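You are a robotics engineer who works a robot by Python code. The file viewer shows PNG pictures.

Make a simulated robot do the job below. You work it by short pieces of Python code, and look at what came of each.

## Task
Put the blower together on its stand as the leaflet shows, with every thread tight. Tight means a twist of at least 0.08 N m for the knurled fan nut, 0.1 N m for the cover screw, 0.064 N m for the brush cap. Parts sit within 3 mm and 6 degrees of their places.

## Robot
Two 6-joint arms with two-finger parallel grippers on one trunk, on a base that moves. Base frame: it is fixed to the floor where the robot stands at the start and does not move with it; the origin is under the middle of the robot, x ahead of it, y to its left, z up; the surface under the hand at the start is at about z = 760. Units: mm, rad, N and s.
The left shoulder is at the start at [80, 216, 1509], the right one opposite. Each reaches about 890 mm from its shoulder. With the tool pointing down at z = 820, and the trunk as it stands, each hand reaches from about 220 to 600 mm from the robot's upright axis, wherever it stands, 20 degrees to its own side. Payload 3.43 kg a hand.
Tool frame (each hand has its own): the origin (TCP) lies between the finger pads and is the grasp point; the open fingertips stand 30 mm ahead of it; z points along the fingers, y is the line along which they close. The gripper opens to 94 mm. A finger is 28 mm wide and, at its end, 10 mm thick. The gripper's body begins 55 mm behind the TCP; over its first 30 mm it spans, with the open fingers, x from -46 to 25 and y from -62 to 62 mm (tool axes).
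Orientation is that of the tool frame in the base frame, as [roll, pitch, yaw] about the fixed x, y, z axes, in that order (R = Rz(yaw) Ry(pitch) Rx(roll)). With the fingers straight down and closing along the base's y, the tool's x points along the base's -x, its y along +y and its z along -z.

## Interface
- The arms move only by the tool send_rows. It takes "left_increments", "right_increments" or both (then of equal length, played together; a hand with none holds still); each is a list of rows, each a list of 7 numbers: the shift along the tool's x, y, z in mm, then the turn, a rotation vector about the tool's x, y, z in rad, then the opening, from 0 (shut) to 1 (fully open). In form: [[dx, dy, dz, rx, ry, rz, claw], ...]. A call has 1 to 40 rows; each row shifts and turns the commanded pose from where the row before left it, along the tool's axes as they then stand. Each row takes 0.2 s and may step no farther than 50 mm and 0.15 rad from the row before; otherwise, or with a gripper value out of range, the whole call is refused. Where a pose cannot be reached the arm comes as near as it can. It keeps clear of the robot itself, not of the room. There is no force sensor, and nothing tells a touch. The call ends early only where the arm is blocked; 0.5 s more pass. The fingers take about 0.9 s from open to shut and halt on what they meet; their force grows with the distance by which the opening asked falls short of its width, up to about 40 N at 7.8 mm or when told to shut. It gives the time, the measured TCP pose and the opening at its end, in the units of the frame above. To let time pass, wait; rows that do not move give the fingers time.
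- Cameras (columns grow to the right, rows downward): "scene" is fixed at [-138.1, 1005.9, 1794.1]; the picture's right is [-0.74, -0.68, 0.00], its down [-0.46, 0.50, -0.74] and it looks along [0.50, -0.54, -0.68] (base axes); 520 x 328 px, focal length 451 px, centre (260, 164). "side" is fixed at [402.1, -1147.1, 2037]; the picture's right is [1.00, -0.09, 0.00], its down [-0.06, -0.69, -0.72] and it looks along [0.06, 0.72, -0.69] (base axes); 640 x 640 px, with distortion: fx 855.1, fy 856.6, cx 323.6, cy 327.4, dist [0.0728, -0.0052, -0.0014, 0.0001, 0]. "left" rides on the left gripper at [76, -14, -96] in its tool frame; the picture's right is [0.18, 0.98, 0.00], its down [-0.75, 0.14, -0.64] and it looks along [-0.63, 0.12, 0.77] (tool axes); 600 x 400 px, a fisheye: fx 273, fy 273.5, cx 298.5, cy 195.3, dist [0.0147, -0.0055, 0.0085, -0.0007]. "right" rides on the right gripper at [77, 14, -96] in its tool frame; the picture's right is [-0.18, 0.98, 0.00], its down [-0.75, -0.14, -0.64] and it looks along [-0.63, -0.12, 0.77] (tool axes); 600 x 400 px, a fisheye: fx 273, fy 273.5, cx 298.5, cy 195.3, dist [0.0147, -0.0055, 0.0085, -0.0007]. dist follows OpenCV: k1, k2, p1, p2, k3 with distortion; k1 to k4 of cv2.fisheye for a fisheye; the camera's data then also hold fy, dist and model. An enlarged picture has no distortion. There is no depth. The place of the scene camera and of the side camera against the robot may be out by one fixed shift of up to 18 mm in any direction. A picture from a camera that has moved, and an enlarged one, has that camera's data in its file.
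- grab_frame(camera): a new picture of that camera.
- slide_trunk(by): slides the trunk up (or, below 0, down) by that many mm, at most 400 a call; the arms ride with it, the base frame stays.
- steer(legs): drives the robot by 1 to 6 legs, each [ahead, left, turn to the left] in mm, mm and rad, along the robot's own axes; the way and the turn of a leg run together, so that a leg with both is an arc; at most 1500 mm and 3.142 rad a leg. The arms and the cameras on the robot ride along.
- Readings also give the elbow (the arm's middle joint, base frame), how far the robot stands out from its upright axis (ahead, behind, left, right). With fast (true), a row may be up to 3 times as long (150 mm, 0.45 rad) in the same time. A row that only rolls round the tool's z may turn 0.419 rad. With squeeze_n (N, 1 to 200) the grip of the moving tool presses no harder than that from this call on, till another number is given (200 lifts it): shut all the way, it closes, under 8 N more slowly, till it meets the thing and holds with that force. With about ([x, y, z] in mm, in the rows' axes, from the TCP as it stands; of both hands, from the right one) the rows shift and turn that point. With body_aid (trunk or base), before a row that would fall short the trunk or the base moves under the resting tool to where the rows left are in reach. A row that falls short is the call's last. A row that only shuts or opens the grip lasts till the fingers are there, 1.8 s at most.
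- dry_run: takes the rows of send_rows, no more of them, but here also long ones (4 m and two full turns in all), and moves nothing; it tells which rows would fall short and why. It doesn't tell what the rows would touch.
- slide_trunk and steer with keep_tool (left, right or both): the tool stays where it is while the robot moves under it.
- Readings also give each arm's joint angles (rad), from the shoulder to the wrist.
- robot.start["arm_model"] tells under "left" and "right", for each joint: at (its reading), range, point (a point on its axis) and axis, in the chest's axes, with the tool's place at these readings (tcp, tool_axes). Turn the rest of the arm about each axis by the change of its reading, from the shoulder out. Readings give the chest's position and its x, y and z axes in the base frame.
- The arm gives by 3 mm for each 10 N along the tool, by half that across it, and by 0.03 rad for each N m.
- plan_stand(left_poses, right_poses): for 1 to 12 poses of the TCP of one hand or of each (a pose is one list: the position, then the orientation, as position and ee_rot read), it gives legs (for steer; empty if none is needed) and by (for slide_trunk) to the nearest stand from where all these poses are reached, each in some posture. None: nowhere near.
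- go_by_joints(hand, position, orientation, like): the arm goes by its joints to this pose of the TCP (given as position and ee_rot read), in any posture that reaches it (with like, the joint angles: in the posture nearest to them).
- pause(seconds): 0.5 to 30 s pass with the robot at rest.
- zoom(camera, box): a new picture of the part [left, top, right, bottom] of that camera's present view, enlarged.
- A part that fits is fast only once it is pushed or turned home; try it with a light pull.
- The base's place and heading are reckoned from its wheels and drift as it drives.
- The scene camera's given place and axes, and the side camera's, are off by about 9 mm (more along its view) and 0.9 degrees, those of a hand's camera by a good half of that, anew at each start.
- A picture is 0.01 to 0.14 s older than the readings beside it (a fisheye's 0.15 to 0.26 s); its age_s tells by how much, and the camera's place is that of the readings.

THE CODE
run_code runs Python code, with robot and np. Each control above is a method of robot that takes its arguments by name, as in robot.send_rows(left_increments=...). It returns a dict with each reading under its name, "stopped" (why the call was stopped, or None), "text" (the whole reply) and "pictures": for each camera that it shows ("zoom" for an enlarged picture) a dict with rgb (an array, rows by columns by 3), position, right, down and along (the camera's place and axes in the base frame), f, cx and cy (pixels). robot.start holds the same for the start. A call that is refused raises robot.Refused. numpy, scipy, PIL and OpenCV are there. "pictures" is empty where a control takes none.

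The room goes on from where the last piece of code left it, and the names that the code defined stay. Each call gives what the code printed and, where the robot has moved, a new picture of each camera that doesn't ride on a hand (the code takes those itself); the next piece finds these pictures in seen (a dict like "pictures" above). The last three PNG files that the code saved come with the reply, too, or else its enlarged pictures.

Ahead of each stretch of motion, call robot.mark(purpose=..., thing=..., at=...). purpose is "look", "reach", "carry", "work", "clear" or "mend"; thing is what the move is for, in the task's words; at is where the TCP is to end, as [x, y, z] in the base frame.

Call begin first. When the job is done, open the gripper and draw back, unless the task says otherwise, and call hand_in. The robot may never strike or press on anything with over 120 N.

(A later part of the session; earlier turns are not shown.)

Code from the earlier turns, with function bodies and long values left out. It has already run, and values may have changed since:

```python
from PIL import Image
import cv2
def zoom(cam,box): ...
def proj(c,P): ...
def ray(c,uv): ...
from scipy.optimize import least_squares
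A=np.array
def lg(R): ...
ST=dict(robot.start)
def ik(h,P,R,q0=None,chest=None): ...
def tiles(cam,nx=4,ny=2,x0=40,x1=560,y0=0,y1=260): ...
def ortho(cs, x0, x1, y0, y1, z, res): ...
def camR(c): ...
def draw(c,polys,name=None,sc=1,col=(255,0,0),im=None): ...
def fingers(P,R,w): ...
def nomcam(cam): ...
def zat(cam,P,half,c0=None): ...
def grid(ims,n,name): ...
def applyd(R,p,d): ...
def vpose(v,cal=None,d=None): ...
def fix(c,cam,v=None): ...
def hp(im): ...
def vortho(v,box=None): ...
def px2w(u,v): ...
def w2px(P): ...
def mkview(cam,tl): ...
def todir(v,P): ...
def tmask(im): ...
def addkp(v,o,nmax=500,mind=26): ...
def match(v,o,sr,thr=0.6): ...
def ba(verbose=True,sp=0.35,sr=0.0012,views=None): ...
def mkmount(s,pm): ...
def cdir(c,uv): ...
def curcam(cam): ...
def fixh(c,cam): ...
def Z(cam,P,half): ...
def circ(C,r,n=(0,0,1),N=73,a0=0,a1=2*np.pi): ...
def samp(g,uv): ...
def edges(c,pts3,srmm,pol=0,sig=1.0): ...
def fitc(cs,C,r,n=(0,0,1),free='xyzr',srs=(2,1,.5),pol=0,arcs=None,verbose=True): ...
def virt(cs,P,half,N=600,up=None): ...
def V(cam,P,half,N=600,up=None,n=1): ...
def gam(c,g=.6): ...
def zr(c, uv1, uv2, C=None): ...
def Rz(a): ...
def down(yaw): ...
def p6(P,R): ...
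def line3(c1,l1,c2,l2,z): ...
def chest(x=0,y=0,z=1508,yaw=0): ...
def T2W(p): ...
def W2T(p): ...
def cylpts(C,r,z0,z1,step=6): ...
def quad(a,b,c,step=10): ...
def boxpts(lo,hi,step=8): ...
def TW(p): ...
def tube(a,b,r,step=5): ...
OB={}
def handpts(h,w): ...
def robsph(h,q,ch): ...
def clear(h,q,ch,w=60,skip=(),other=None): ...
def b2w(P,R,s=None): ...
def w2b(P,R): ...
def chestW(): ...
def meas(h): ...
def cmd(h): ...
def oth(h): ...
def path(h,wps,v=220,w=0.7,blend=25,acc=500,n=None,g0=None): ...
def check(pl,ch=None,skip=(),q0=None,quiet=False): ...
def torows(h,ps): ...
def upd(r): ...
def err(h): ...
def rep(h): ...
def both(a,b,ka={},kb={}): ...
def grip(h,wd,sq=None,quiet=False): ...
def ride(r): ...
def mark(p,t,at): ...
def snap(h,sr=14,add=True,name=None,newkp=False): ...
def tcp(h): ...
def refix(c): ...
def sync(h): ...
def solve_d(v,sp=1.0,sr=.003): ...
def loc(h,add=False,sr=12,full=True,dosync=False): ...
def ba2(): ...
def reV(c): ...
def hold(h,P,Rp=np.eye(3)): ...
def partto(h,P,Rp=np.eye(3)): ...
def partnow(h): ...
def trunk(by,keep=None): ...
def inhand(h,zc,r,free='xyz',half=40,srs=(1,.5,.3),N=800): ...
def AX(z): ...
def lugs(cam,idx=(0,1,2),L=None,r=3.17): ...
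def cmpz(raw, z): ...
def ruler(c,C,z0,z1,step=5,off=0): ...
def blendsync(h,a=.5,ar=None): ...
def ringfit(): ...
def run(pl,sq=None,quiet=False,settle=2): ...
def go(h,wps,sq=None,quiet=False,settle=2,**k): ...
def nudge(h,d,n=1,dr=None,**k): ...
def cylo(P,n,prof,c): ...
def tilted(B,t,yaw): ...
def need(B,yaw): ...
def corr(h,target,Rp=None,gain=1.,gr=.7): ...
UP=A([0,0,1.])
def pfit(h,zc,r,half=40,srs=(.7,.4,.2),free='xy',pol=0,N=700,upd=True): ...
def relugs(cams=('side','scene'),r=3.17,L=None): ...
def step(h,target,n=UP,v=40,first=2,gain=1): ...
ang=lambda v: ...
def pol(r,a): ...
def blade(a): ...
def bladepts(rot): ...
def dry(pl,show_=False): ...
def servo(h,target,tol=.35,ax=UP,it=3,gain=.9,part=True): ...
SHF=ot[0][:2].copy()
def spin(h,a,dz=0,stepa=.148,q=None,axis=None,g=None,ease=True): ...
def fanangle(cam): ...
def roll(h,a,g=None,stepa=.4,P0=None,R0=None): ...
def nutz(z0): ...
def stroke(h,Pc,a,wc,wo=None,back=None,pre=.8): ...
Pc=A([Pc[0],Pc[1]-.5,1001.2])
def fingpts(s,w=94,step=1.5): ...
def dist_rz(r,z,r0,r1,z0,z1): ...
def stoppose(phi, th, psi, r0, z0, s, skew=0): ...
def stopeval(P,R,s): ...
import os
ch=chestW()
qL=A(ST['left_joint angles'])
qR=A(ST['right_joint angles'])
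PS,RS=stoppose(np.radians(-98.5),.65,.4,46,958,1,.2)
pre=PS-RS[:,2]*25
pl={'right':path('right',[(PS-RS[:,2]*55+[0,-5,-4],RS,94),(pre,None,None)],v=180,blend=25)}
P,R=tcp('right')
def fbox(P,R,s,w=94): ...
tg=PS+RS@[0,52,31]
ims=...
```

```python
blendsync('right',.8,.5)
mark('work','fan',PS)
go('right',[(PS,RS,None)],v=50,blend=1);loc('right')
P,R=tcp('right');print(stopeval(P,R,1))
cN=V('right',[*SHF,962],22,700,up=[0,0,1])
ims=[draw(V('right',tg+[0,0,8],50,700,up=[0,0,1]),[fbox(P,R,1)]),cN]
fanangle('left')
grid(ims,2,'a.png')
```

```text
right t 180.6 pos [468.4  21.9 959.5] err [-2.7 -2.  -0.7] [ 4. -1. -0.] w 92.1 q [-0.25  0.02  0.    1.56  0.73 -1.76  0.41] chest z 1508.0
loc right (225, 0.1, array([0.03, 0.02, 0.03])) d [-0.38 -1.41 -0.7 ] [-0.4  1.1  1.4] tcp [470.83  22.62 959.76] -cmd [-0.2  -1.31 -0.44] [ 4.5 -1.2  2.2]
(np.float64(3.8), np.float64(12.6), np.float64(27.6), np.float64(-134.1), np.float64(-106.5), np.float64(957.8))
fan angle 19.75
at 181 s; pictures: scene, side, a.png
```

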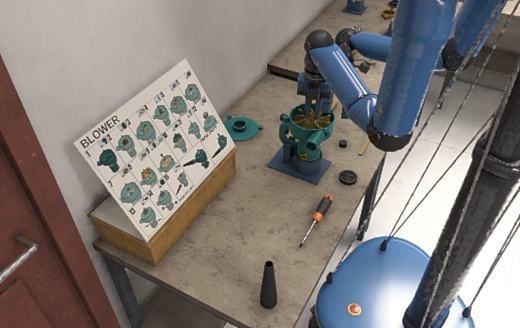

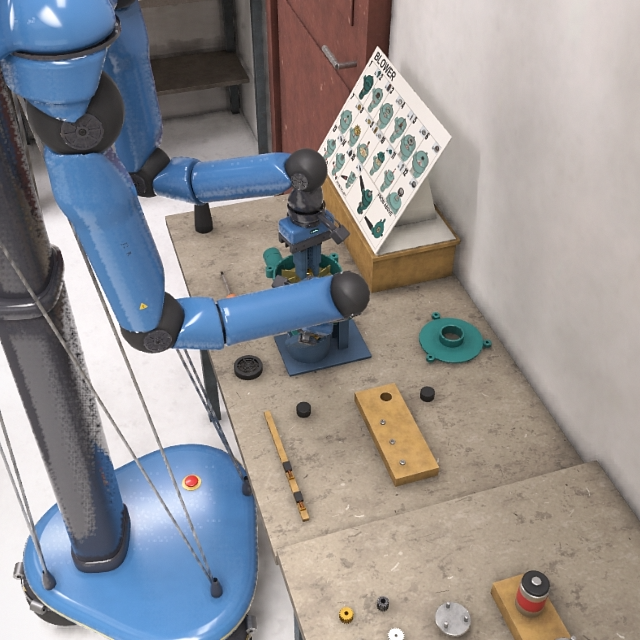

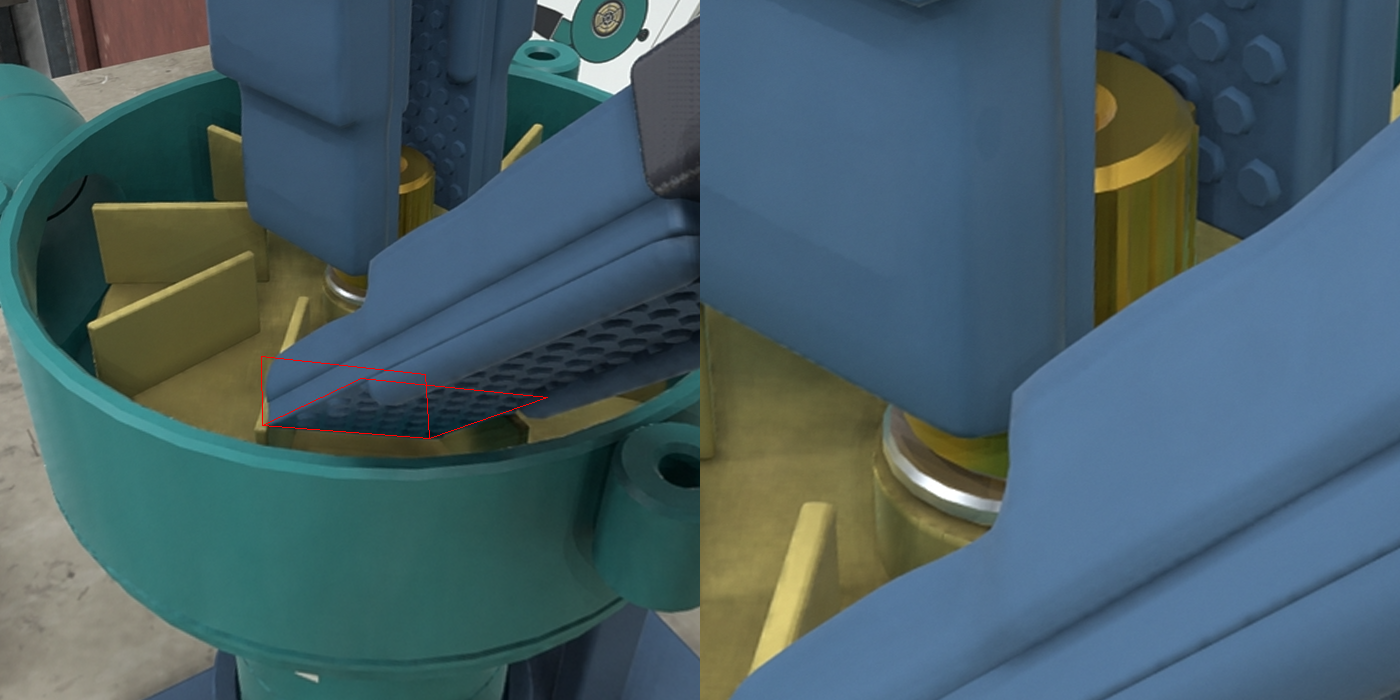

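```python
mark('work','knurled fan nut',Pc)
run({'left':roll('left',1.6)})
loc('left');loc('right');fanangle('left')
def nutview():
    return [V('right',[*SHF,966],22,600,up=[0,0,1]),V('left',[*SHF,970],22,600),V('scene',[*SHF,966],22,600,up=[0,0,1])]
N1=nutview();grid(N1,3,'a.png')
```

```text
left t 182.1 pos [ 487.6  126.5 1000.7] err [0.6 0.3 0.3] [-7. -2.  1.] w 17.1 q [-0.37 -0.09  0.    1.97  0.   -1.88  0.85] chest z 1508.0
loc left (249, 0.15, array([0.04, 0.03, 0.02])) d [-0.7  -1.13  0.09] [ 0.6 -1.4  7.8] tcp [ 487.    126.08 1000.61] -cmd [-0.   -0.12  0.21] [-5.  -3.5  9.5]
loc right (224, 0.1, array([0.03, 0.02, 0.03])) d [ 0.56 -1.01 -0.95] [1.5 0.1 1.1] tcp [469.65  22.86 960.2 ] -cmd [-1.38 -1.08 -0.  ] [ 6.  -2.5  7. ]
fan angle 12.5
at 182 s; pictures: scene, side, a.png
```

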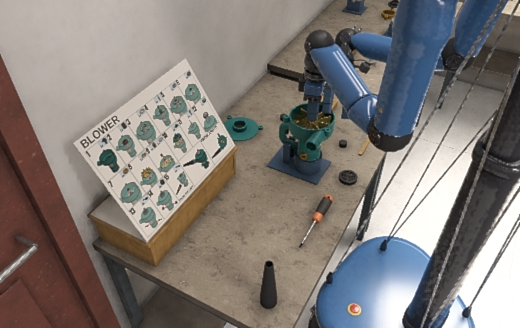

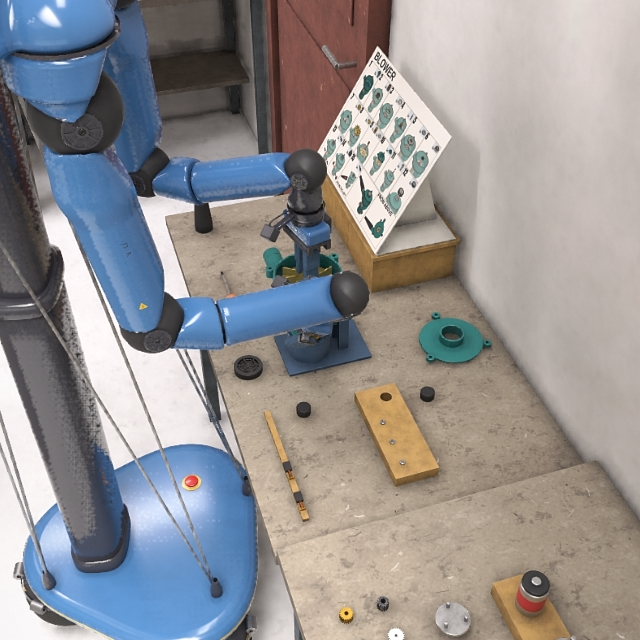

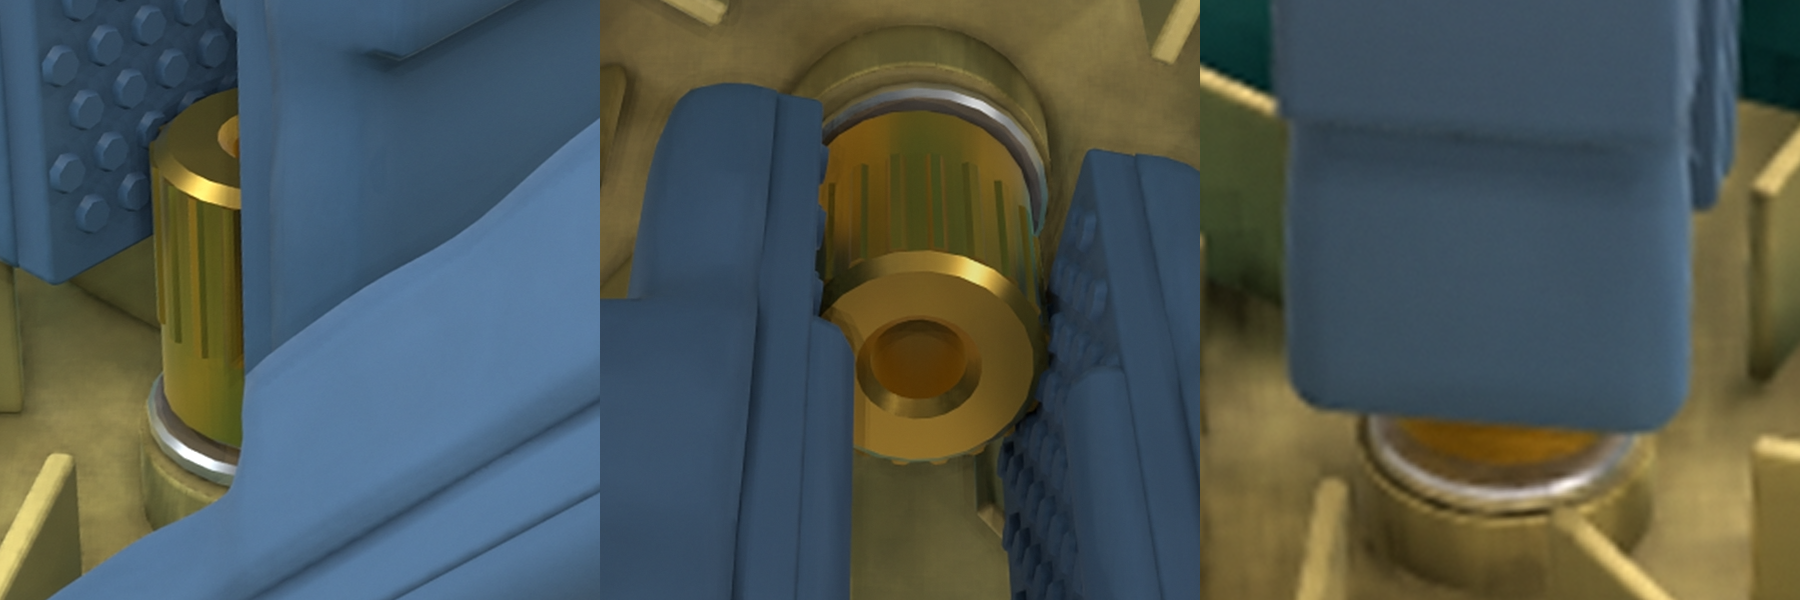

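```python
cR=V('right',[*SHF,966],18,900,up=[0,0,1],n=2);cL=V('left',[*SHF,968],18,900,n=2)
o=fitc([cL],[*SHF,979.3],4.35,free='xy',srs=(1,.4,.2))
C0=o[0]
def ov(c,items): return draw(gam(c,.75),[circ([C0[0],C0[1],z],r) for z,r in items])
it=[(979.3,4.35),(979.3,8.0),(957.3,9.),(956,10.2)]
grid([ov(cR,it),ov(cL,it)],2,'a.png')
```

```text
C [488.23 126.71 979.3 ] r 4.35 tilt  res 0.082 inl 75 / 121
at 182 s; pictures: a.png
```

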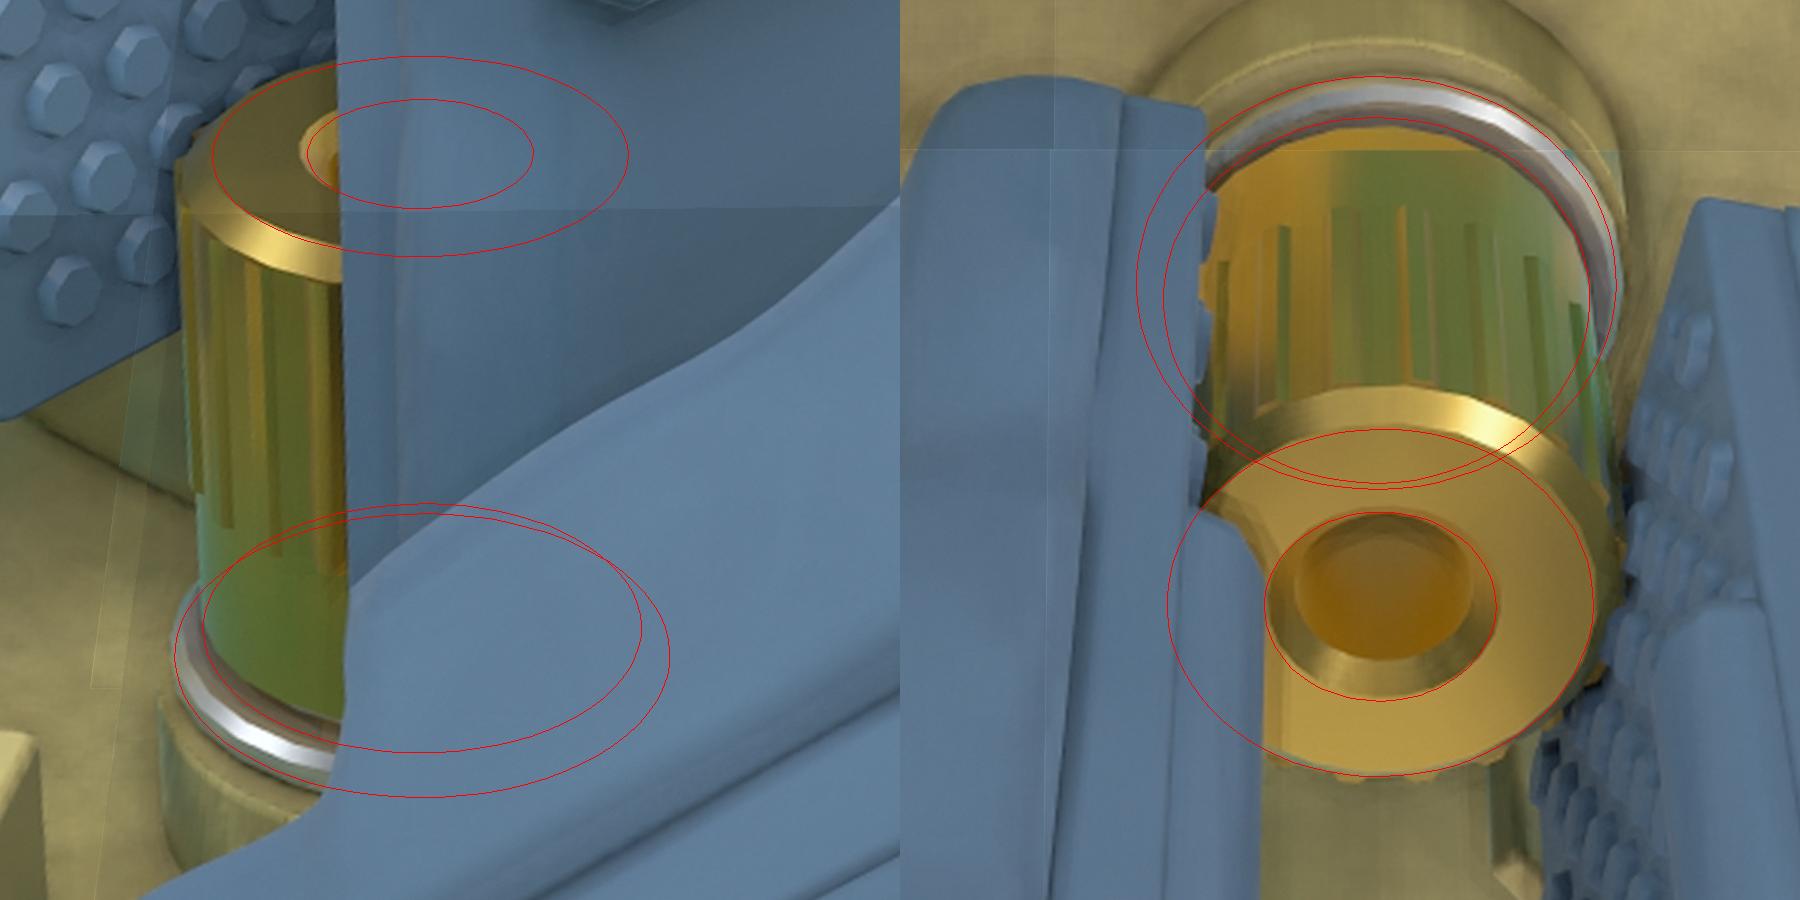

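```python
cR0,cL0=cR,cL
def inhandview(h,half=18,zc=32,N=900):
    P,R=tcp(h);return V(h,P+R@[0,0,zc],half,N)
ih0=inhandview('left')
run({'left':roll('left',2.35)})
loc('left');loc('right');fanangle('left')
cR=V('right',[*SHF,966],18,900,up=[0,0,1]);cL=V('left',[*SHF,968],18,900)
o=fitc([cL,cR],[*SHF,979.3],4.35,free='xyz',srs=(1,.4,.2));C0=o[0]
ih1=inhandview('left')
grid([ov(cR,it),ov(cL,it),ih0,ih1],2,'a.png')
```

```text
left t 184.0 pos [488.5 126.5 999.8] err [ 1.5  0.3 -0.6] [-1. -6.  7.] w 16.8 q [-0.38 -0.09  0.    1.97 -0.   -1.88 -1.49] chest z 1508.0
loc left (219, 0.13, array([0.05, 0.06, 0.07])) d [-1.17  0.51 -0.34] [-1.1  2.3  5.8] tcp [ 489.24  127.74 1000.32] -cmd [ 2.24  1.54 -0.08] [ 0.5 -5.4 12. ]
loc right (229, 0.1, array([0.03, 0.02, 0.03])) d [ 0.49 -0.85 -0.99] [1.  0.3 0.1] tcp [469.57  22.59 960.15] -cmd [-1.46 -1.34 -0.05] [ 5.8 -1.6  6.6]
fan angle 14.0
C [488.63 124.99 979.55] r 4.35 tilt  res 0.032 inl 224 / 242
at 184 s; pictures: scene, side, a.png
```

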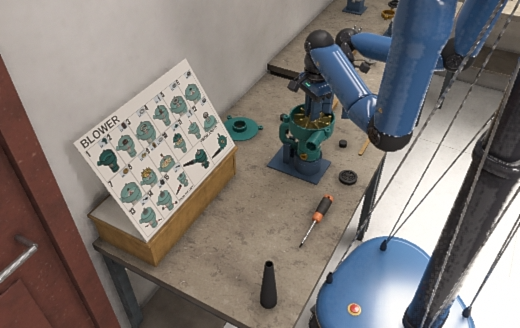

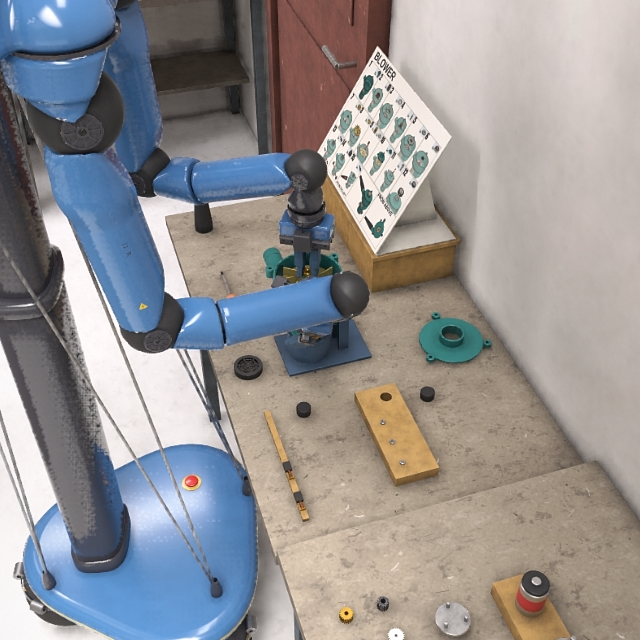

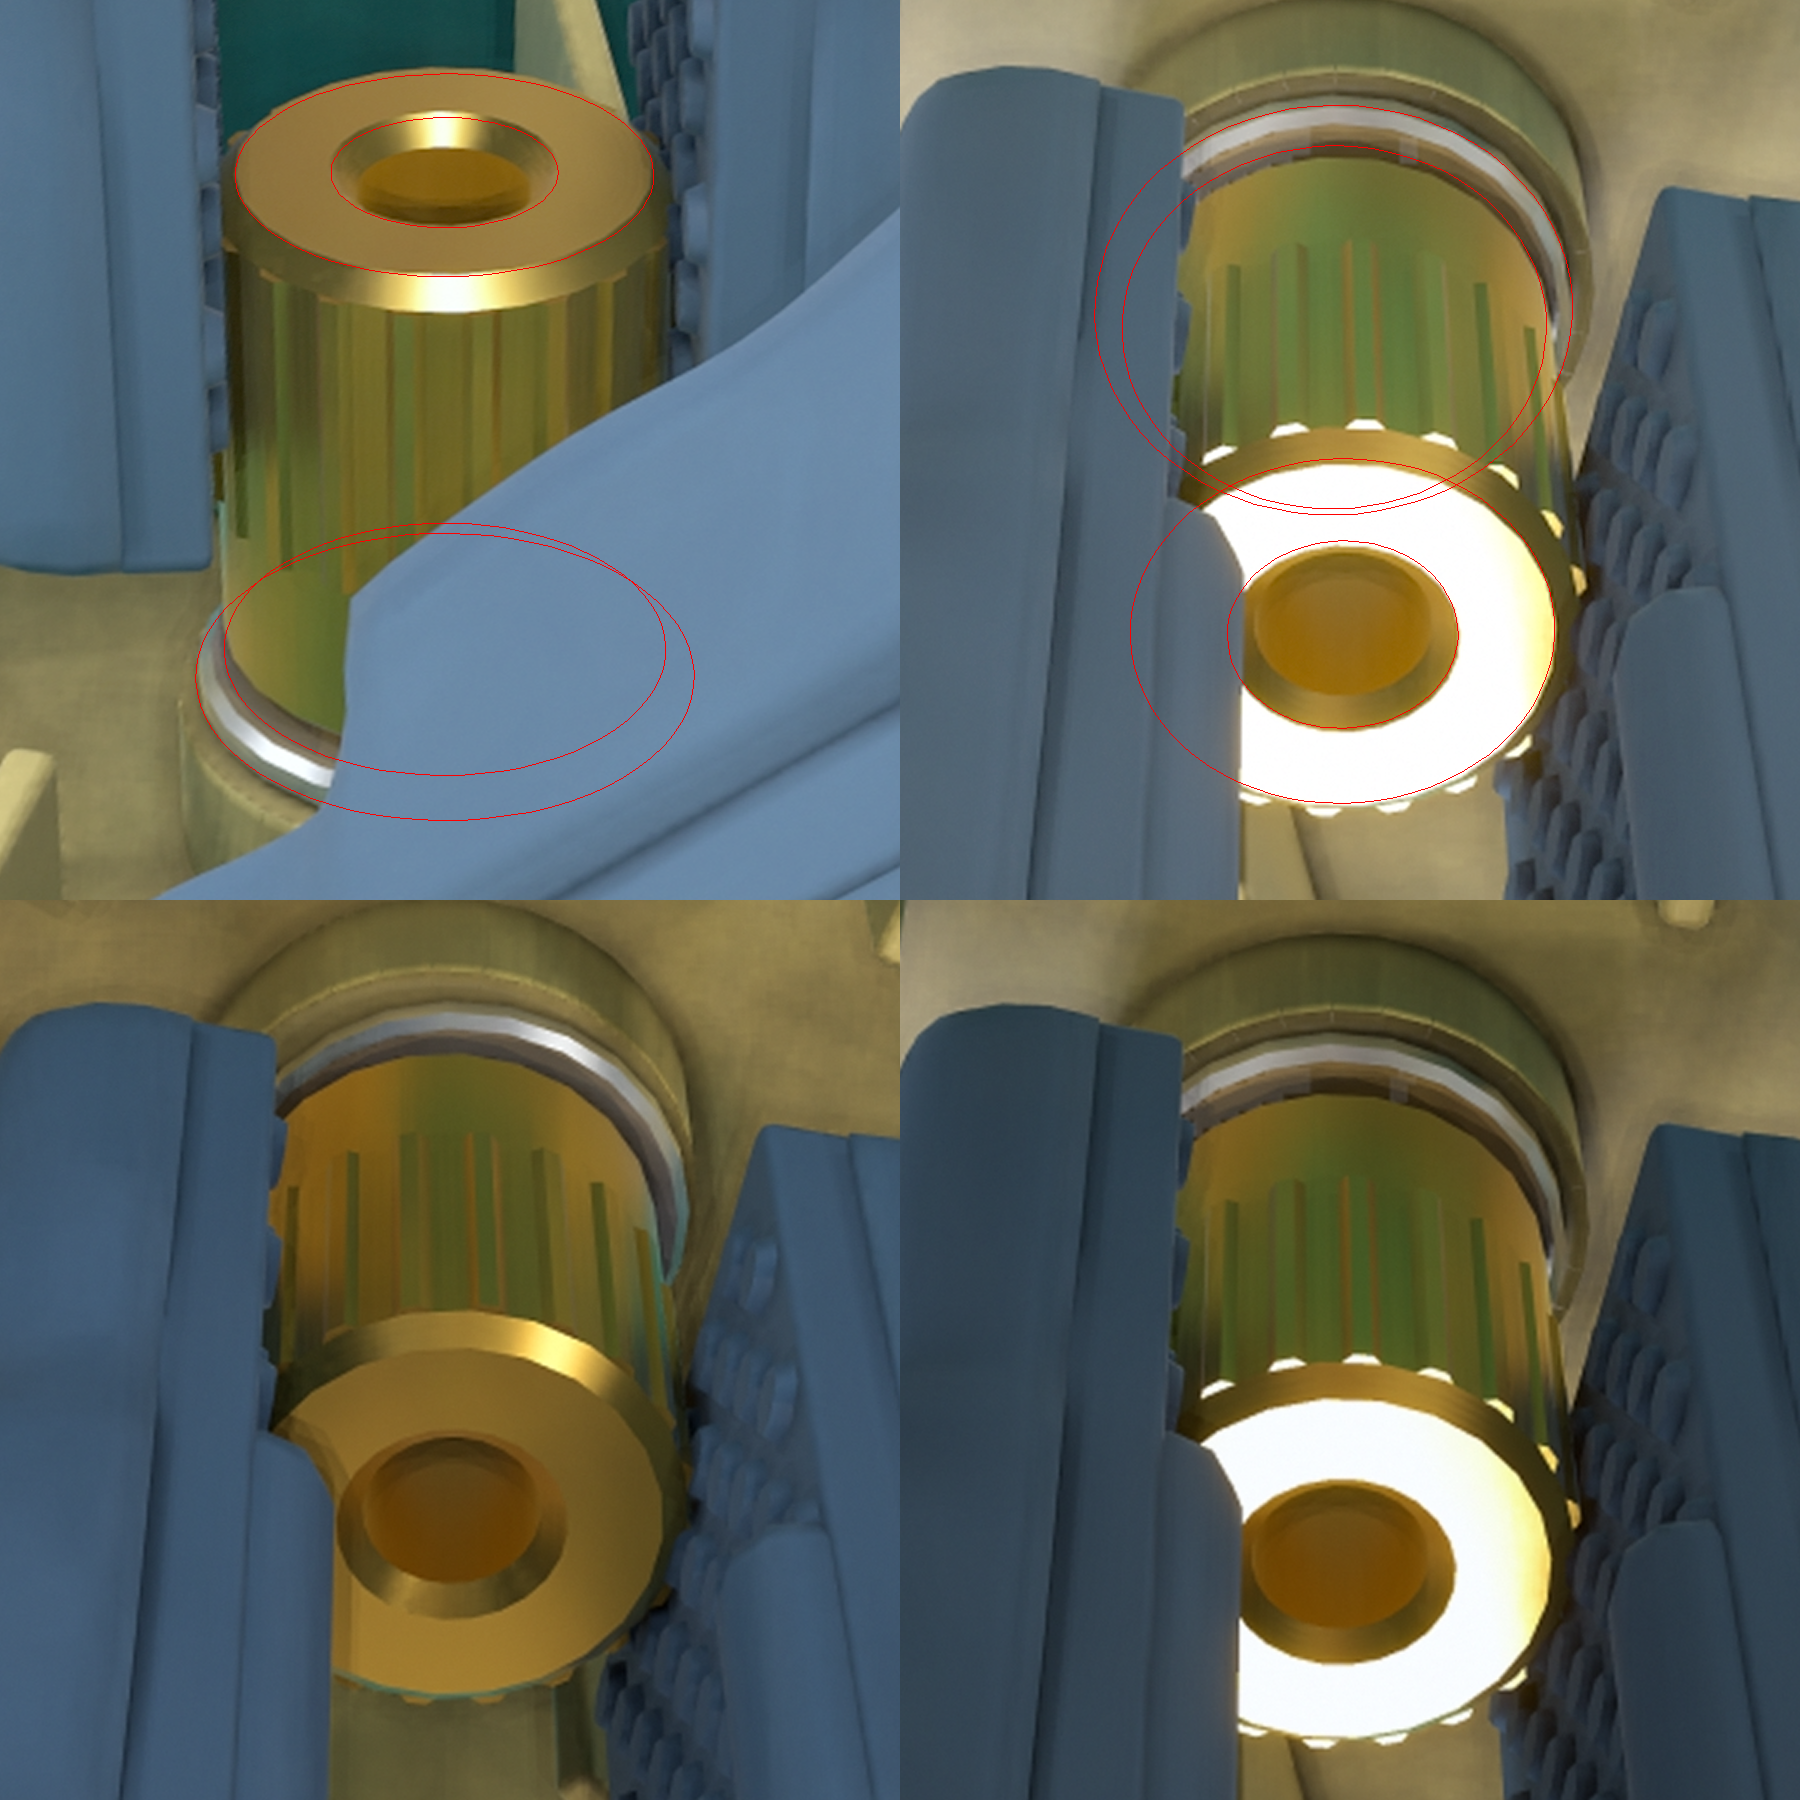

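```python
cR=V('right',[C0[0]-4,C0[1]-4,957],11,900,up=[0,0,1]);cL=V('left',[C0[0],C0[1],957],14,900)
def az(c): 
    d=c['position']-C0;return np.degrees(np.arctan2(d[1],d[0])),np.degrees(np.arctan2(d[2]+22,np.hypot(*d[:2])))
print(az(cR),az(cL))
def unroll(c,a0,a1,r,zs,C):
    a=np.radians(np.linspace(a0,a1,300));P=np.stack([C[0]+r*np.cos(a)[None]+0*zs[:,None],C[1]+r*np.sin(a)[None]+0*zs[:,None],zs[:,None]+0*a[None]],-1)
    uv=proj(c,P.reshape(-1,3)).reshape(len(zs),300,2).astype(np.float32);return cv2.remap(c['rgb'],uv[...,0],uv[...,1],cv2.INTER_LINEAR)
grid([gam(cR,.8),gam(cL,.8)],2,'a.png')
```

```text
(np.float64(-108.86447116341554), np.float64(34.71604956234268)) (np.float64(86.3365172069935), np.float64(58.61692476225095))
at 184 s; pictures: a.png
```

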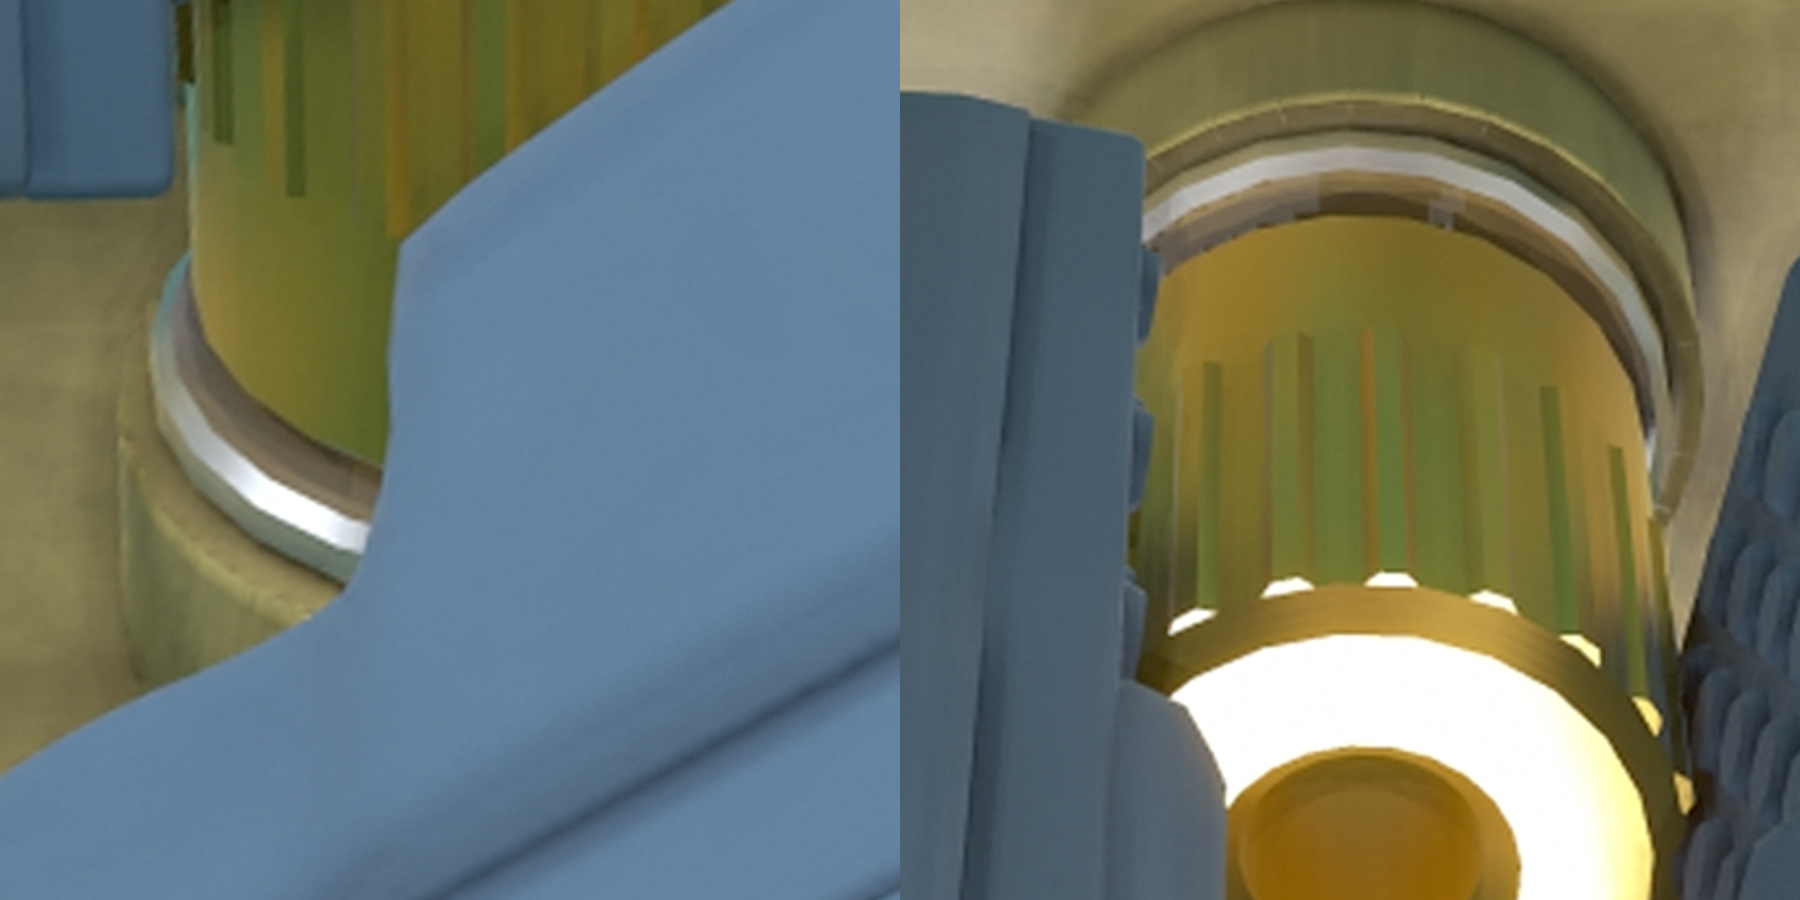

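```python
def fitpts(obs,x0,fixr=None,n=UP):
    n=A(n,float)
    def f(x):
        r=[]
        for c,uvs in obs:
            for uv in uvs:
                D=ray(c,uv);t=((x[:3]-c['position'])@n)/(D@n);Q=c['position']+t*D;r.append(np.linalg.norm(Q-x[:3])-(x[3] if fixr is None else fixr))
        return A(r)
    s=least_squares(f,A(x0,float));print(s.x.round(2),'rms',np.sqrt(np.mean(s.fun**2)).round(3));return s.x
sh=lambda L:[(u-900,v) for u,v in L]
nb=fitpts([(cR,[(200,310),(228,368),(270,410),(325,445),(378,467)]),(cL,sh([(1200,252),(1260,228),(1365,213),(1450,227),(1530,265),(1595,325)]))],[*C0[:2],958,9])
wt=fitpts([(cR,[(172,325),(183,378),(215,430),(265,475),(325,508),(365,522)]),(cL,sh([(1160,232),(1240,188),(1365,168),(1470,185),(1560,235),(1620,305)]))],[*C0[:2],957,9.5])
wb=fitpts([(cR,[(165,440),(200,490),(250,537),(300,565),(345,585)]),(cL,sh([(1160,195),(1250,148),(1365,128),(1480,147),(1580,200),(1650,285)]))],[*C0[:2],955,10])
print(C0)
```

```text
[488.74 125.19 958.26   8.85] rms 0.02
[488.78 125.34 956.89   9.49] rms 0.046
[488.99 125.12 955.38  10.21] rms 0.061
[488.63  124.988 979.548]
at 184 s; pictures: none, as the robot has not moved
```

```python
L0=tcp('left');R0_=tcp('right');qL0=A(ST['left_joint angles'])
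mark('clear','knurled fan nut',Pc+[0,0,40])
grip('left',28)
loc('left');loc('right');fanangle('left')
for h,(p0,r0) in(('left',L0),('right',R0_)):
    p,r=tcp(h);print(h,'spring back',(p-p0).round(2),(lg(r@r0.T)*1e3).round(1))
cR=V('right',[*SHF,966],18,900,up=[0,0,1]);cL=V('left',[*SHF,968],18,900)
o=fitc([cL,cR],[*SHF,979.3],4.35,free='xyz',srs=(1,.4,.2));C0=o[0]
grid([cR,cL],2,'a.png')
```

```text
left t 185.2 pos [ 487.4  125.9 1001. ] err [ 0.4 -0.3  0.6] [-7. -0.  6.] w 27.7 q [-0.37 -0.09  0.    1.97  0.   -1.88 -1.5 ] chest z 1508.0
loc left (227, 0.12, array([0.05, 0.05, 0.06])) d [-0.32 -1.03 -0.61] [-1.1  0.2  0.8] tcp [ 487.94  128.   1000.73] -cmd [0.94 1.8  0.33] [-5.   0.9  3.7]
loc right (229, 0.11, array([0.03, 0.02, 0.03])) d [ 0.73 -1.   -0.94] [ 0.9 -0.  -0.4] tcp [470.25  22.76 960.3 ] -cmd [-0.79 -1.18  0.09] [ 5.3 -2.3  2.3]
fan angle 12.5
left spring back [-1.3   0.26  0.42] [-5.5  6.2 -8.3]
right spring back [0.67 0.17 0.14] [-0.5 -0.7 -4.3]
C [489.55 125.54 979.45] r 4.35 tilt  res 0.021 inl 234 / 242
at 185 s; pictures: scene, side, a.png
```

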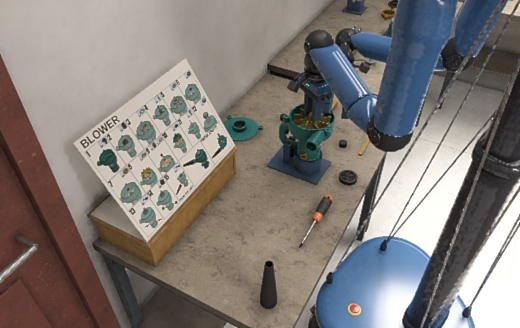

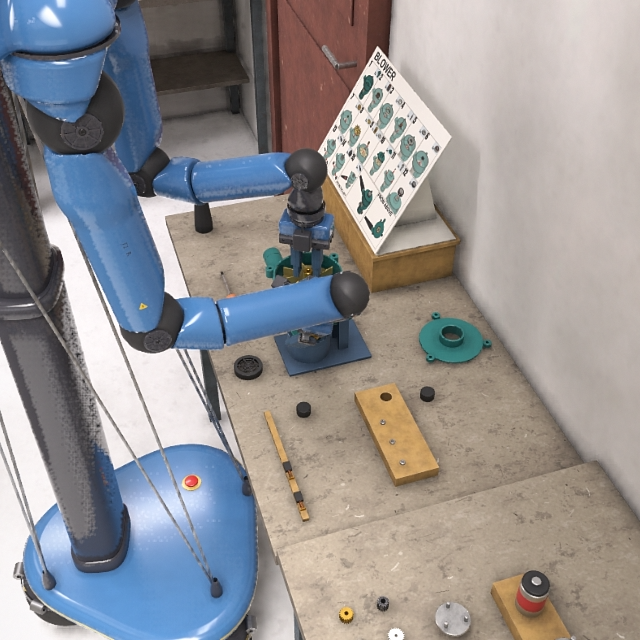

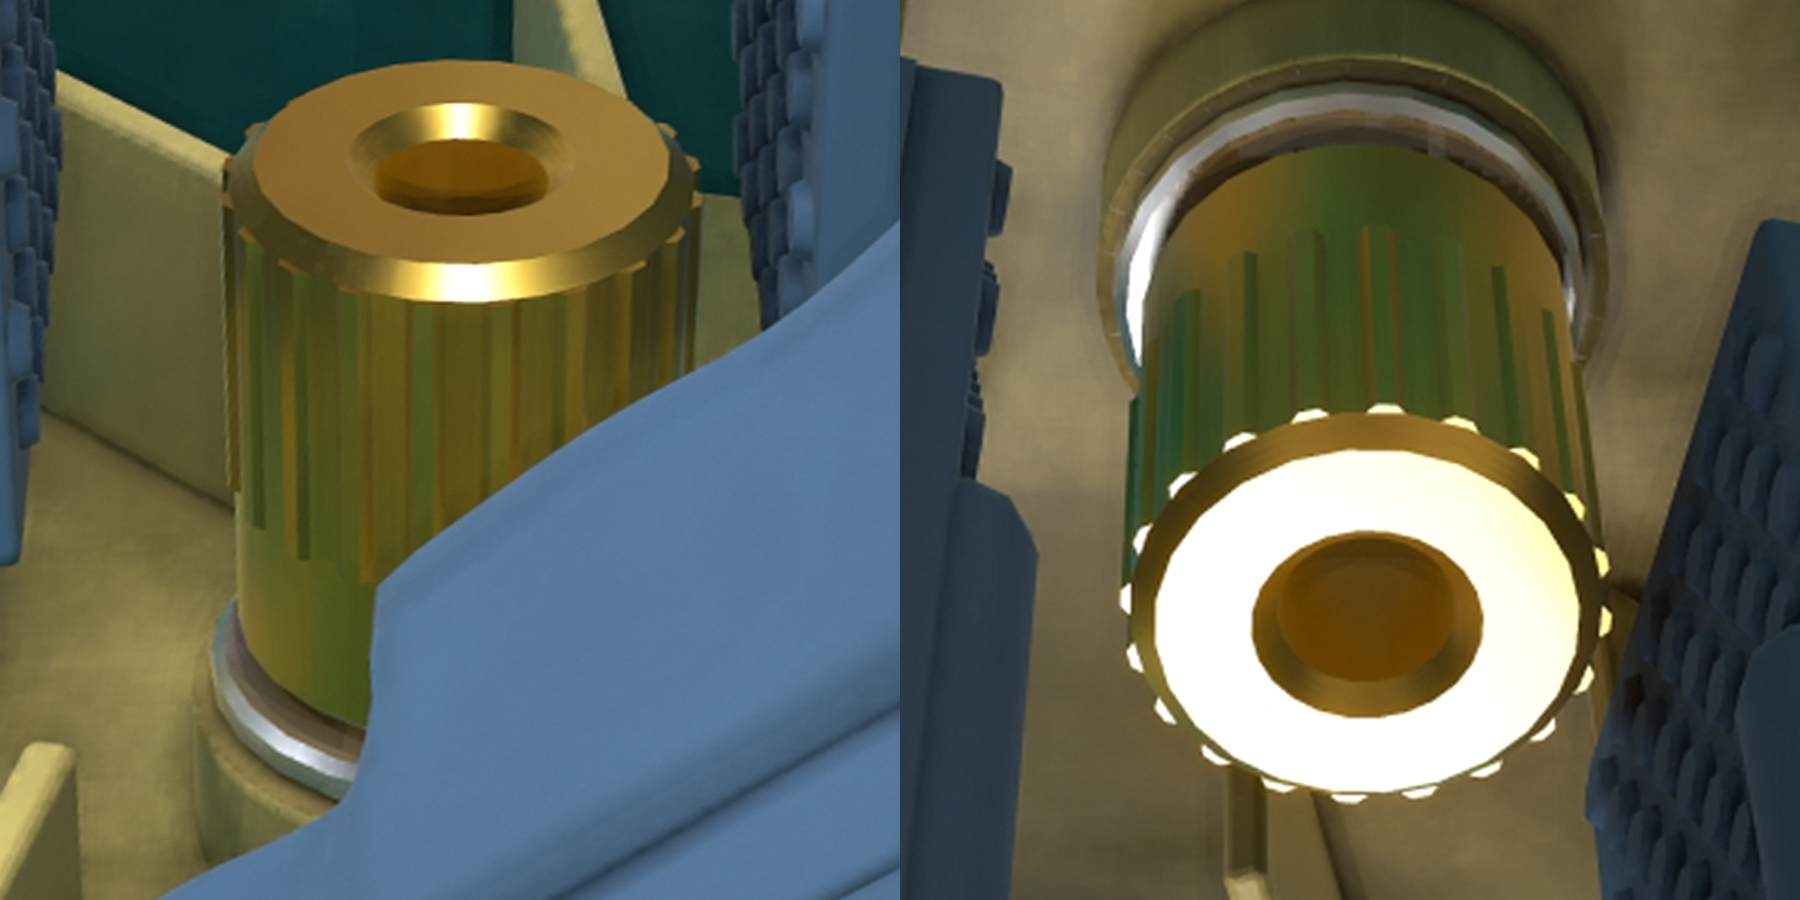

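```python
cs=[V(c,[793,132.5,772],100,800,up=[0,0,1],n=2) for c in('side','scene')]
ss=[V('side',p,16,400,up=[0,0,1]) for p in([615,-100,784],[627,-148,784],[639.5,-197,784])]
im=Image.new('RGB',(1600,1200));im.paste(Image.fromarray(gam(cs[0],.8)['rgb']),(0,0));im.paste(Image.fromarray(gam(cs[1],.8)['rgb']),(800,0))
for i,s_ in enumerate(ss): im.paste(Image.fromarray(s_['rgb']),(400*i,800))
im.save('a.png')
print([f for f in os.listdir('.') if not f.endswith('_zoom.png') and f.endswith('.png')][-60:])
```

```text
['r.png', 'a.png', 'c.png', 'l.png', 'b.png']
at 185 s; pictures: a.png
```

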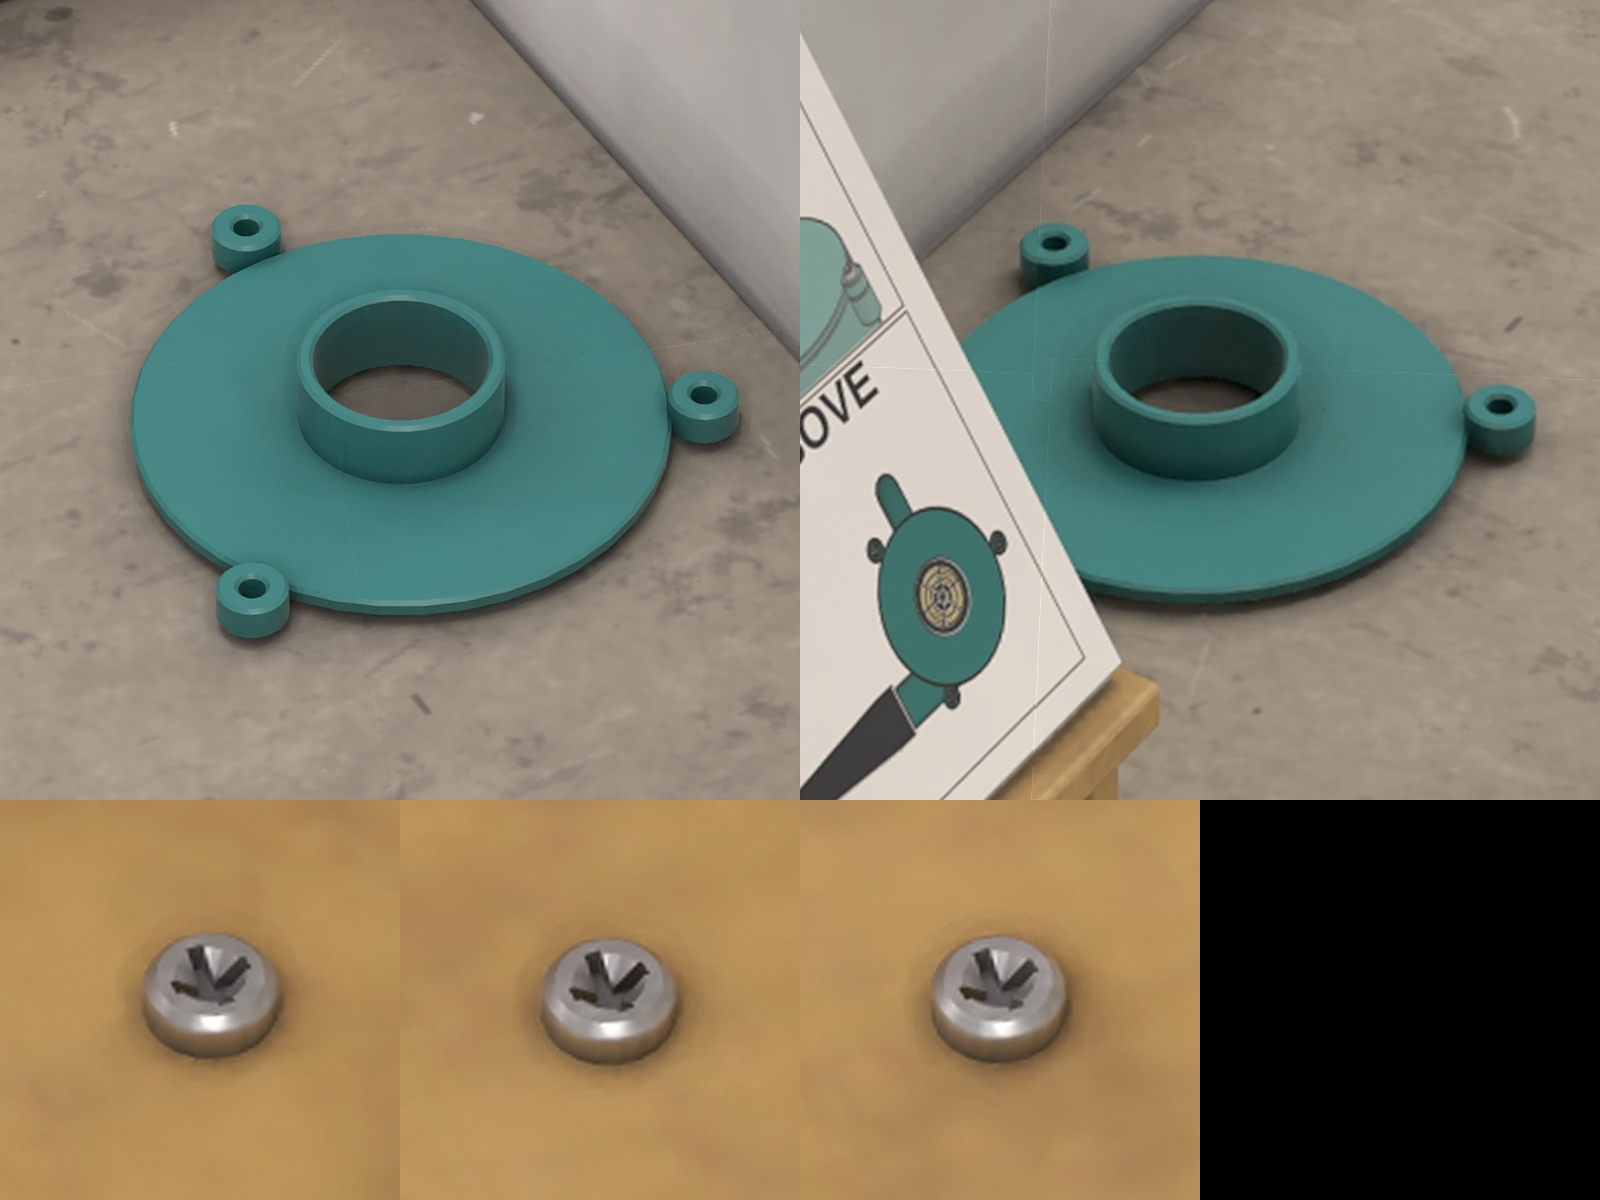

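```python
tl=[]
for b in ([120,150,175,205],[160,125,215,180],[185,105,240,160],[125,180,180,235],[160,155,215,210],[190,135,245,190]):
    z=zoom('scene',b);tl.append(Image.fromarray(z['rgb']).resize((600,600),Image.LANCZOS))
grid(tl,3,'a.png')
```

```text
at 185 s; pictures: a.png
```

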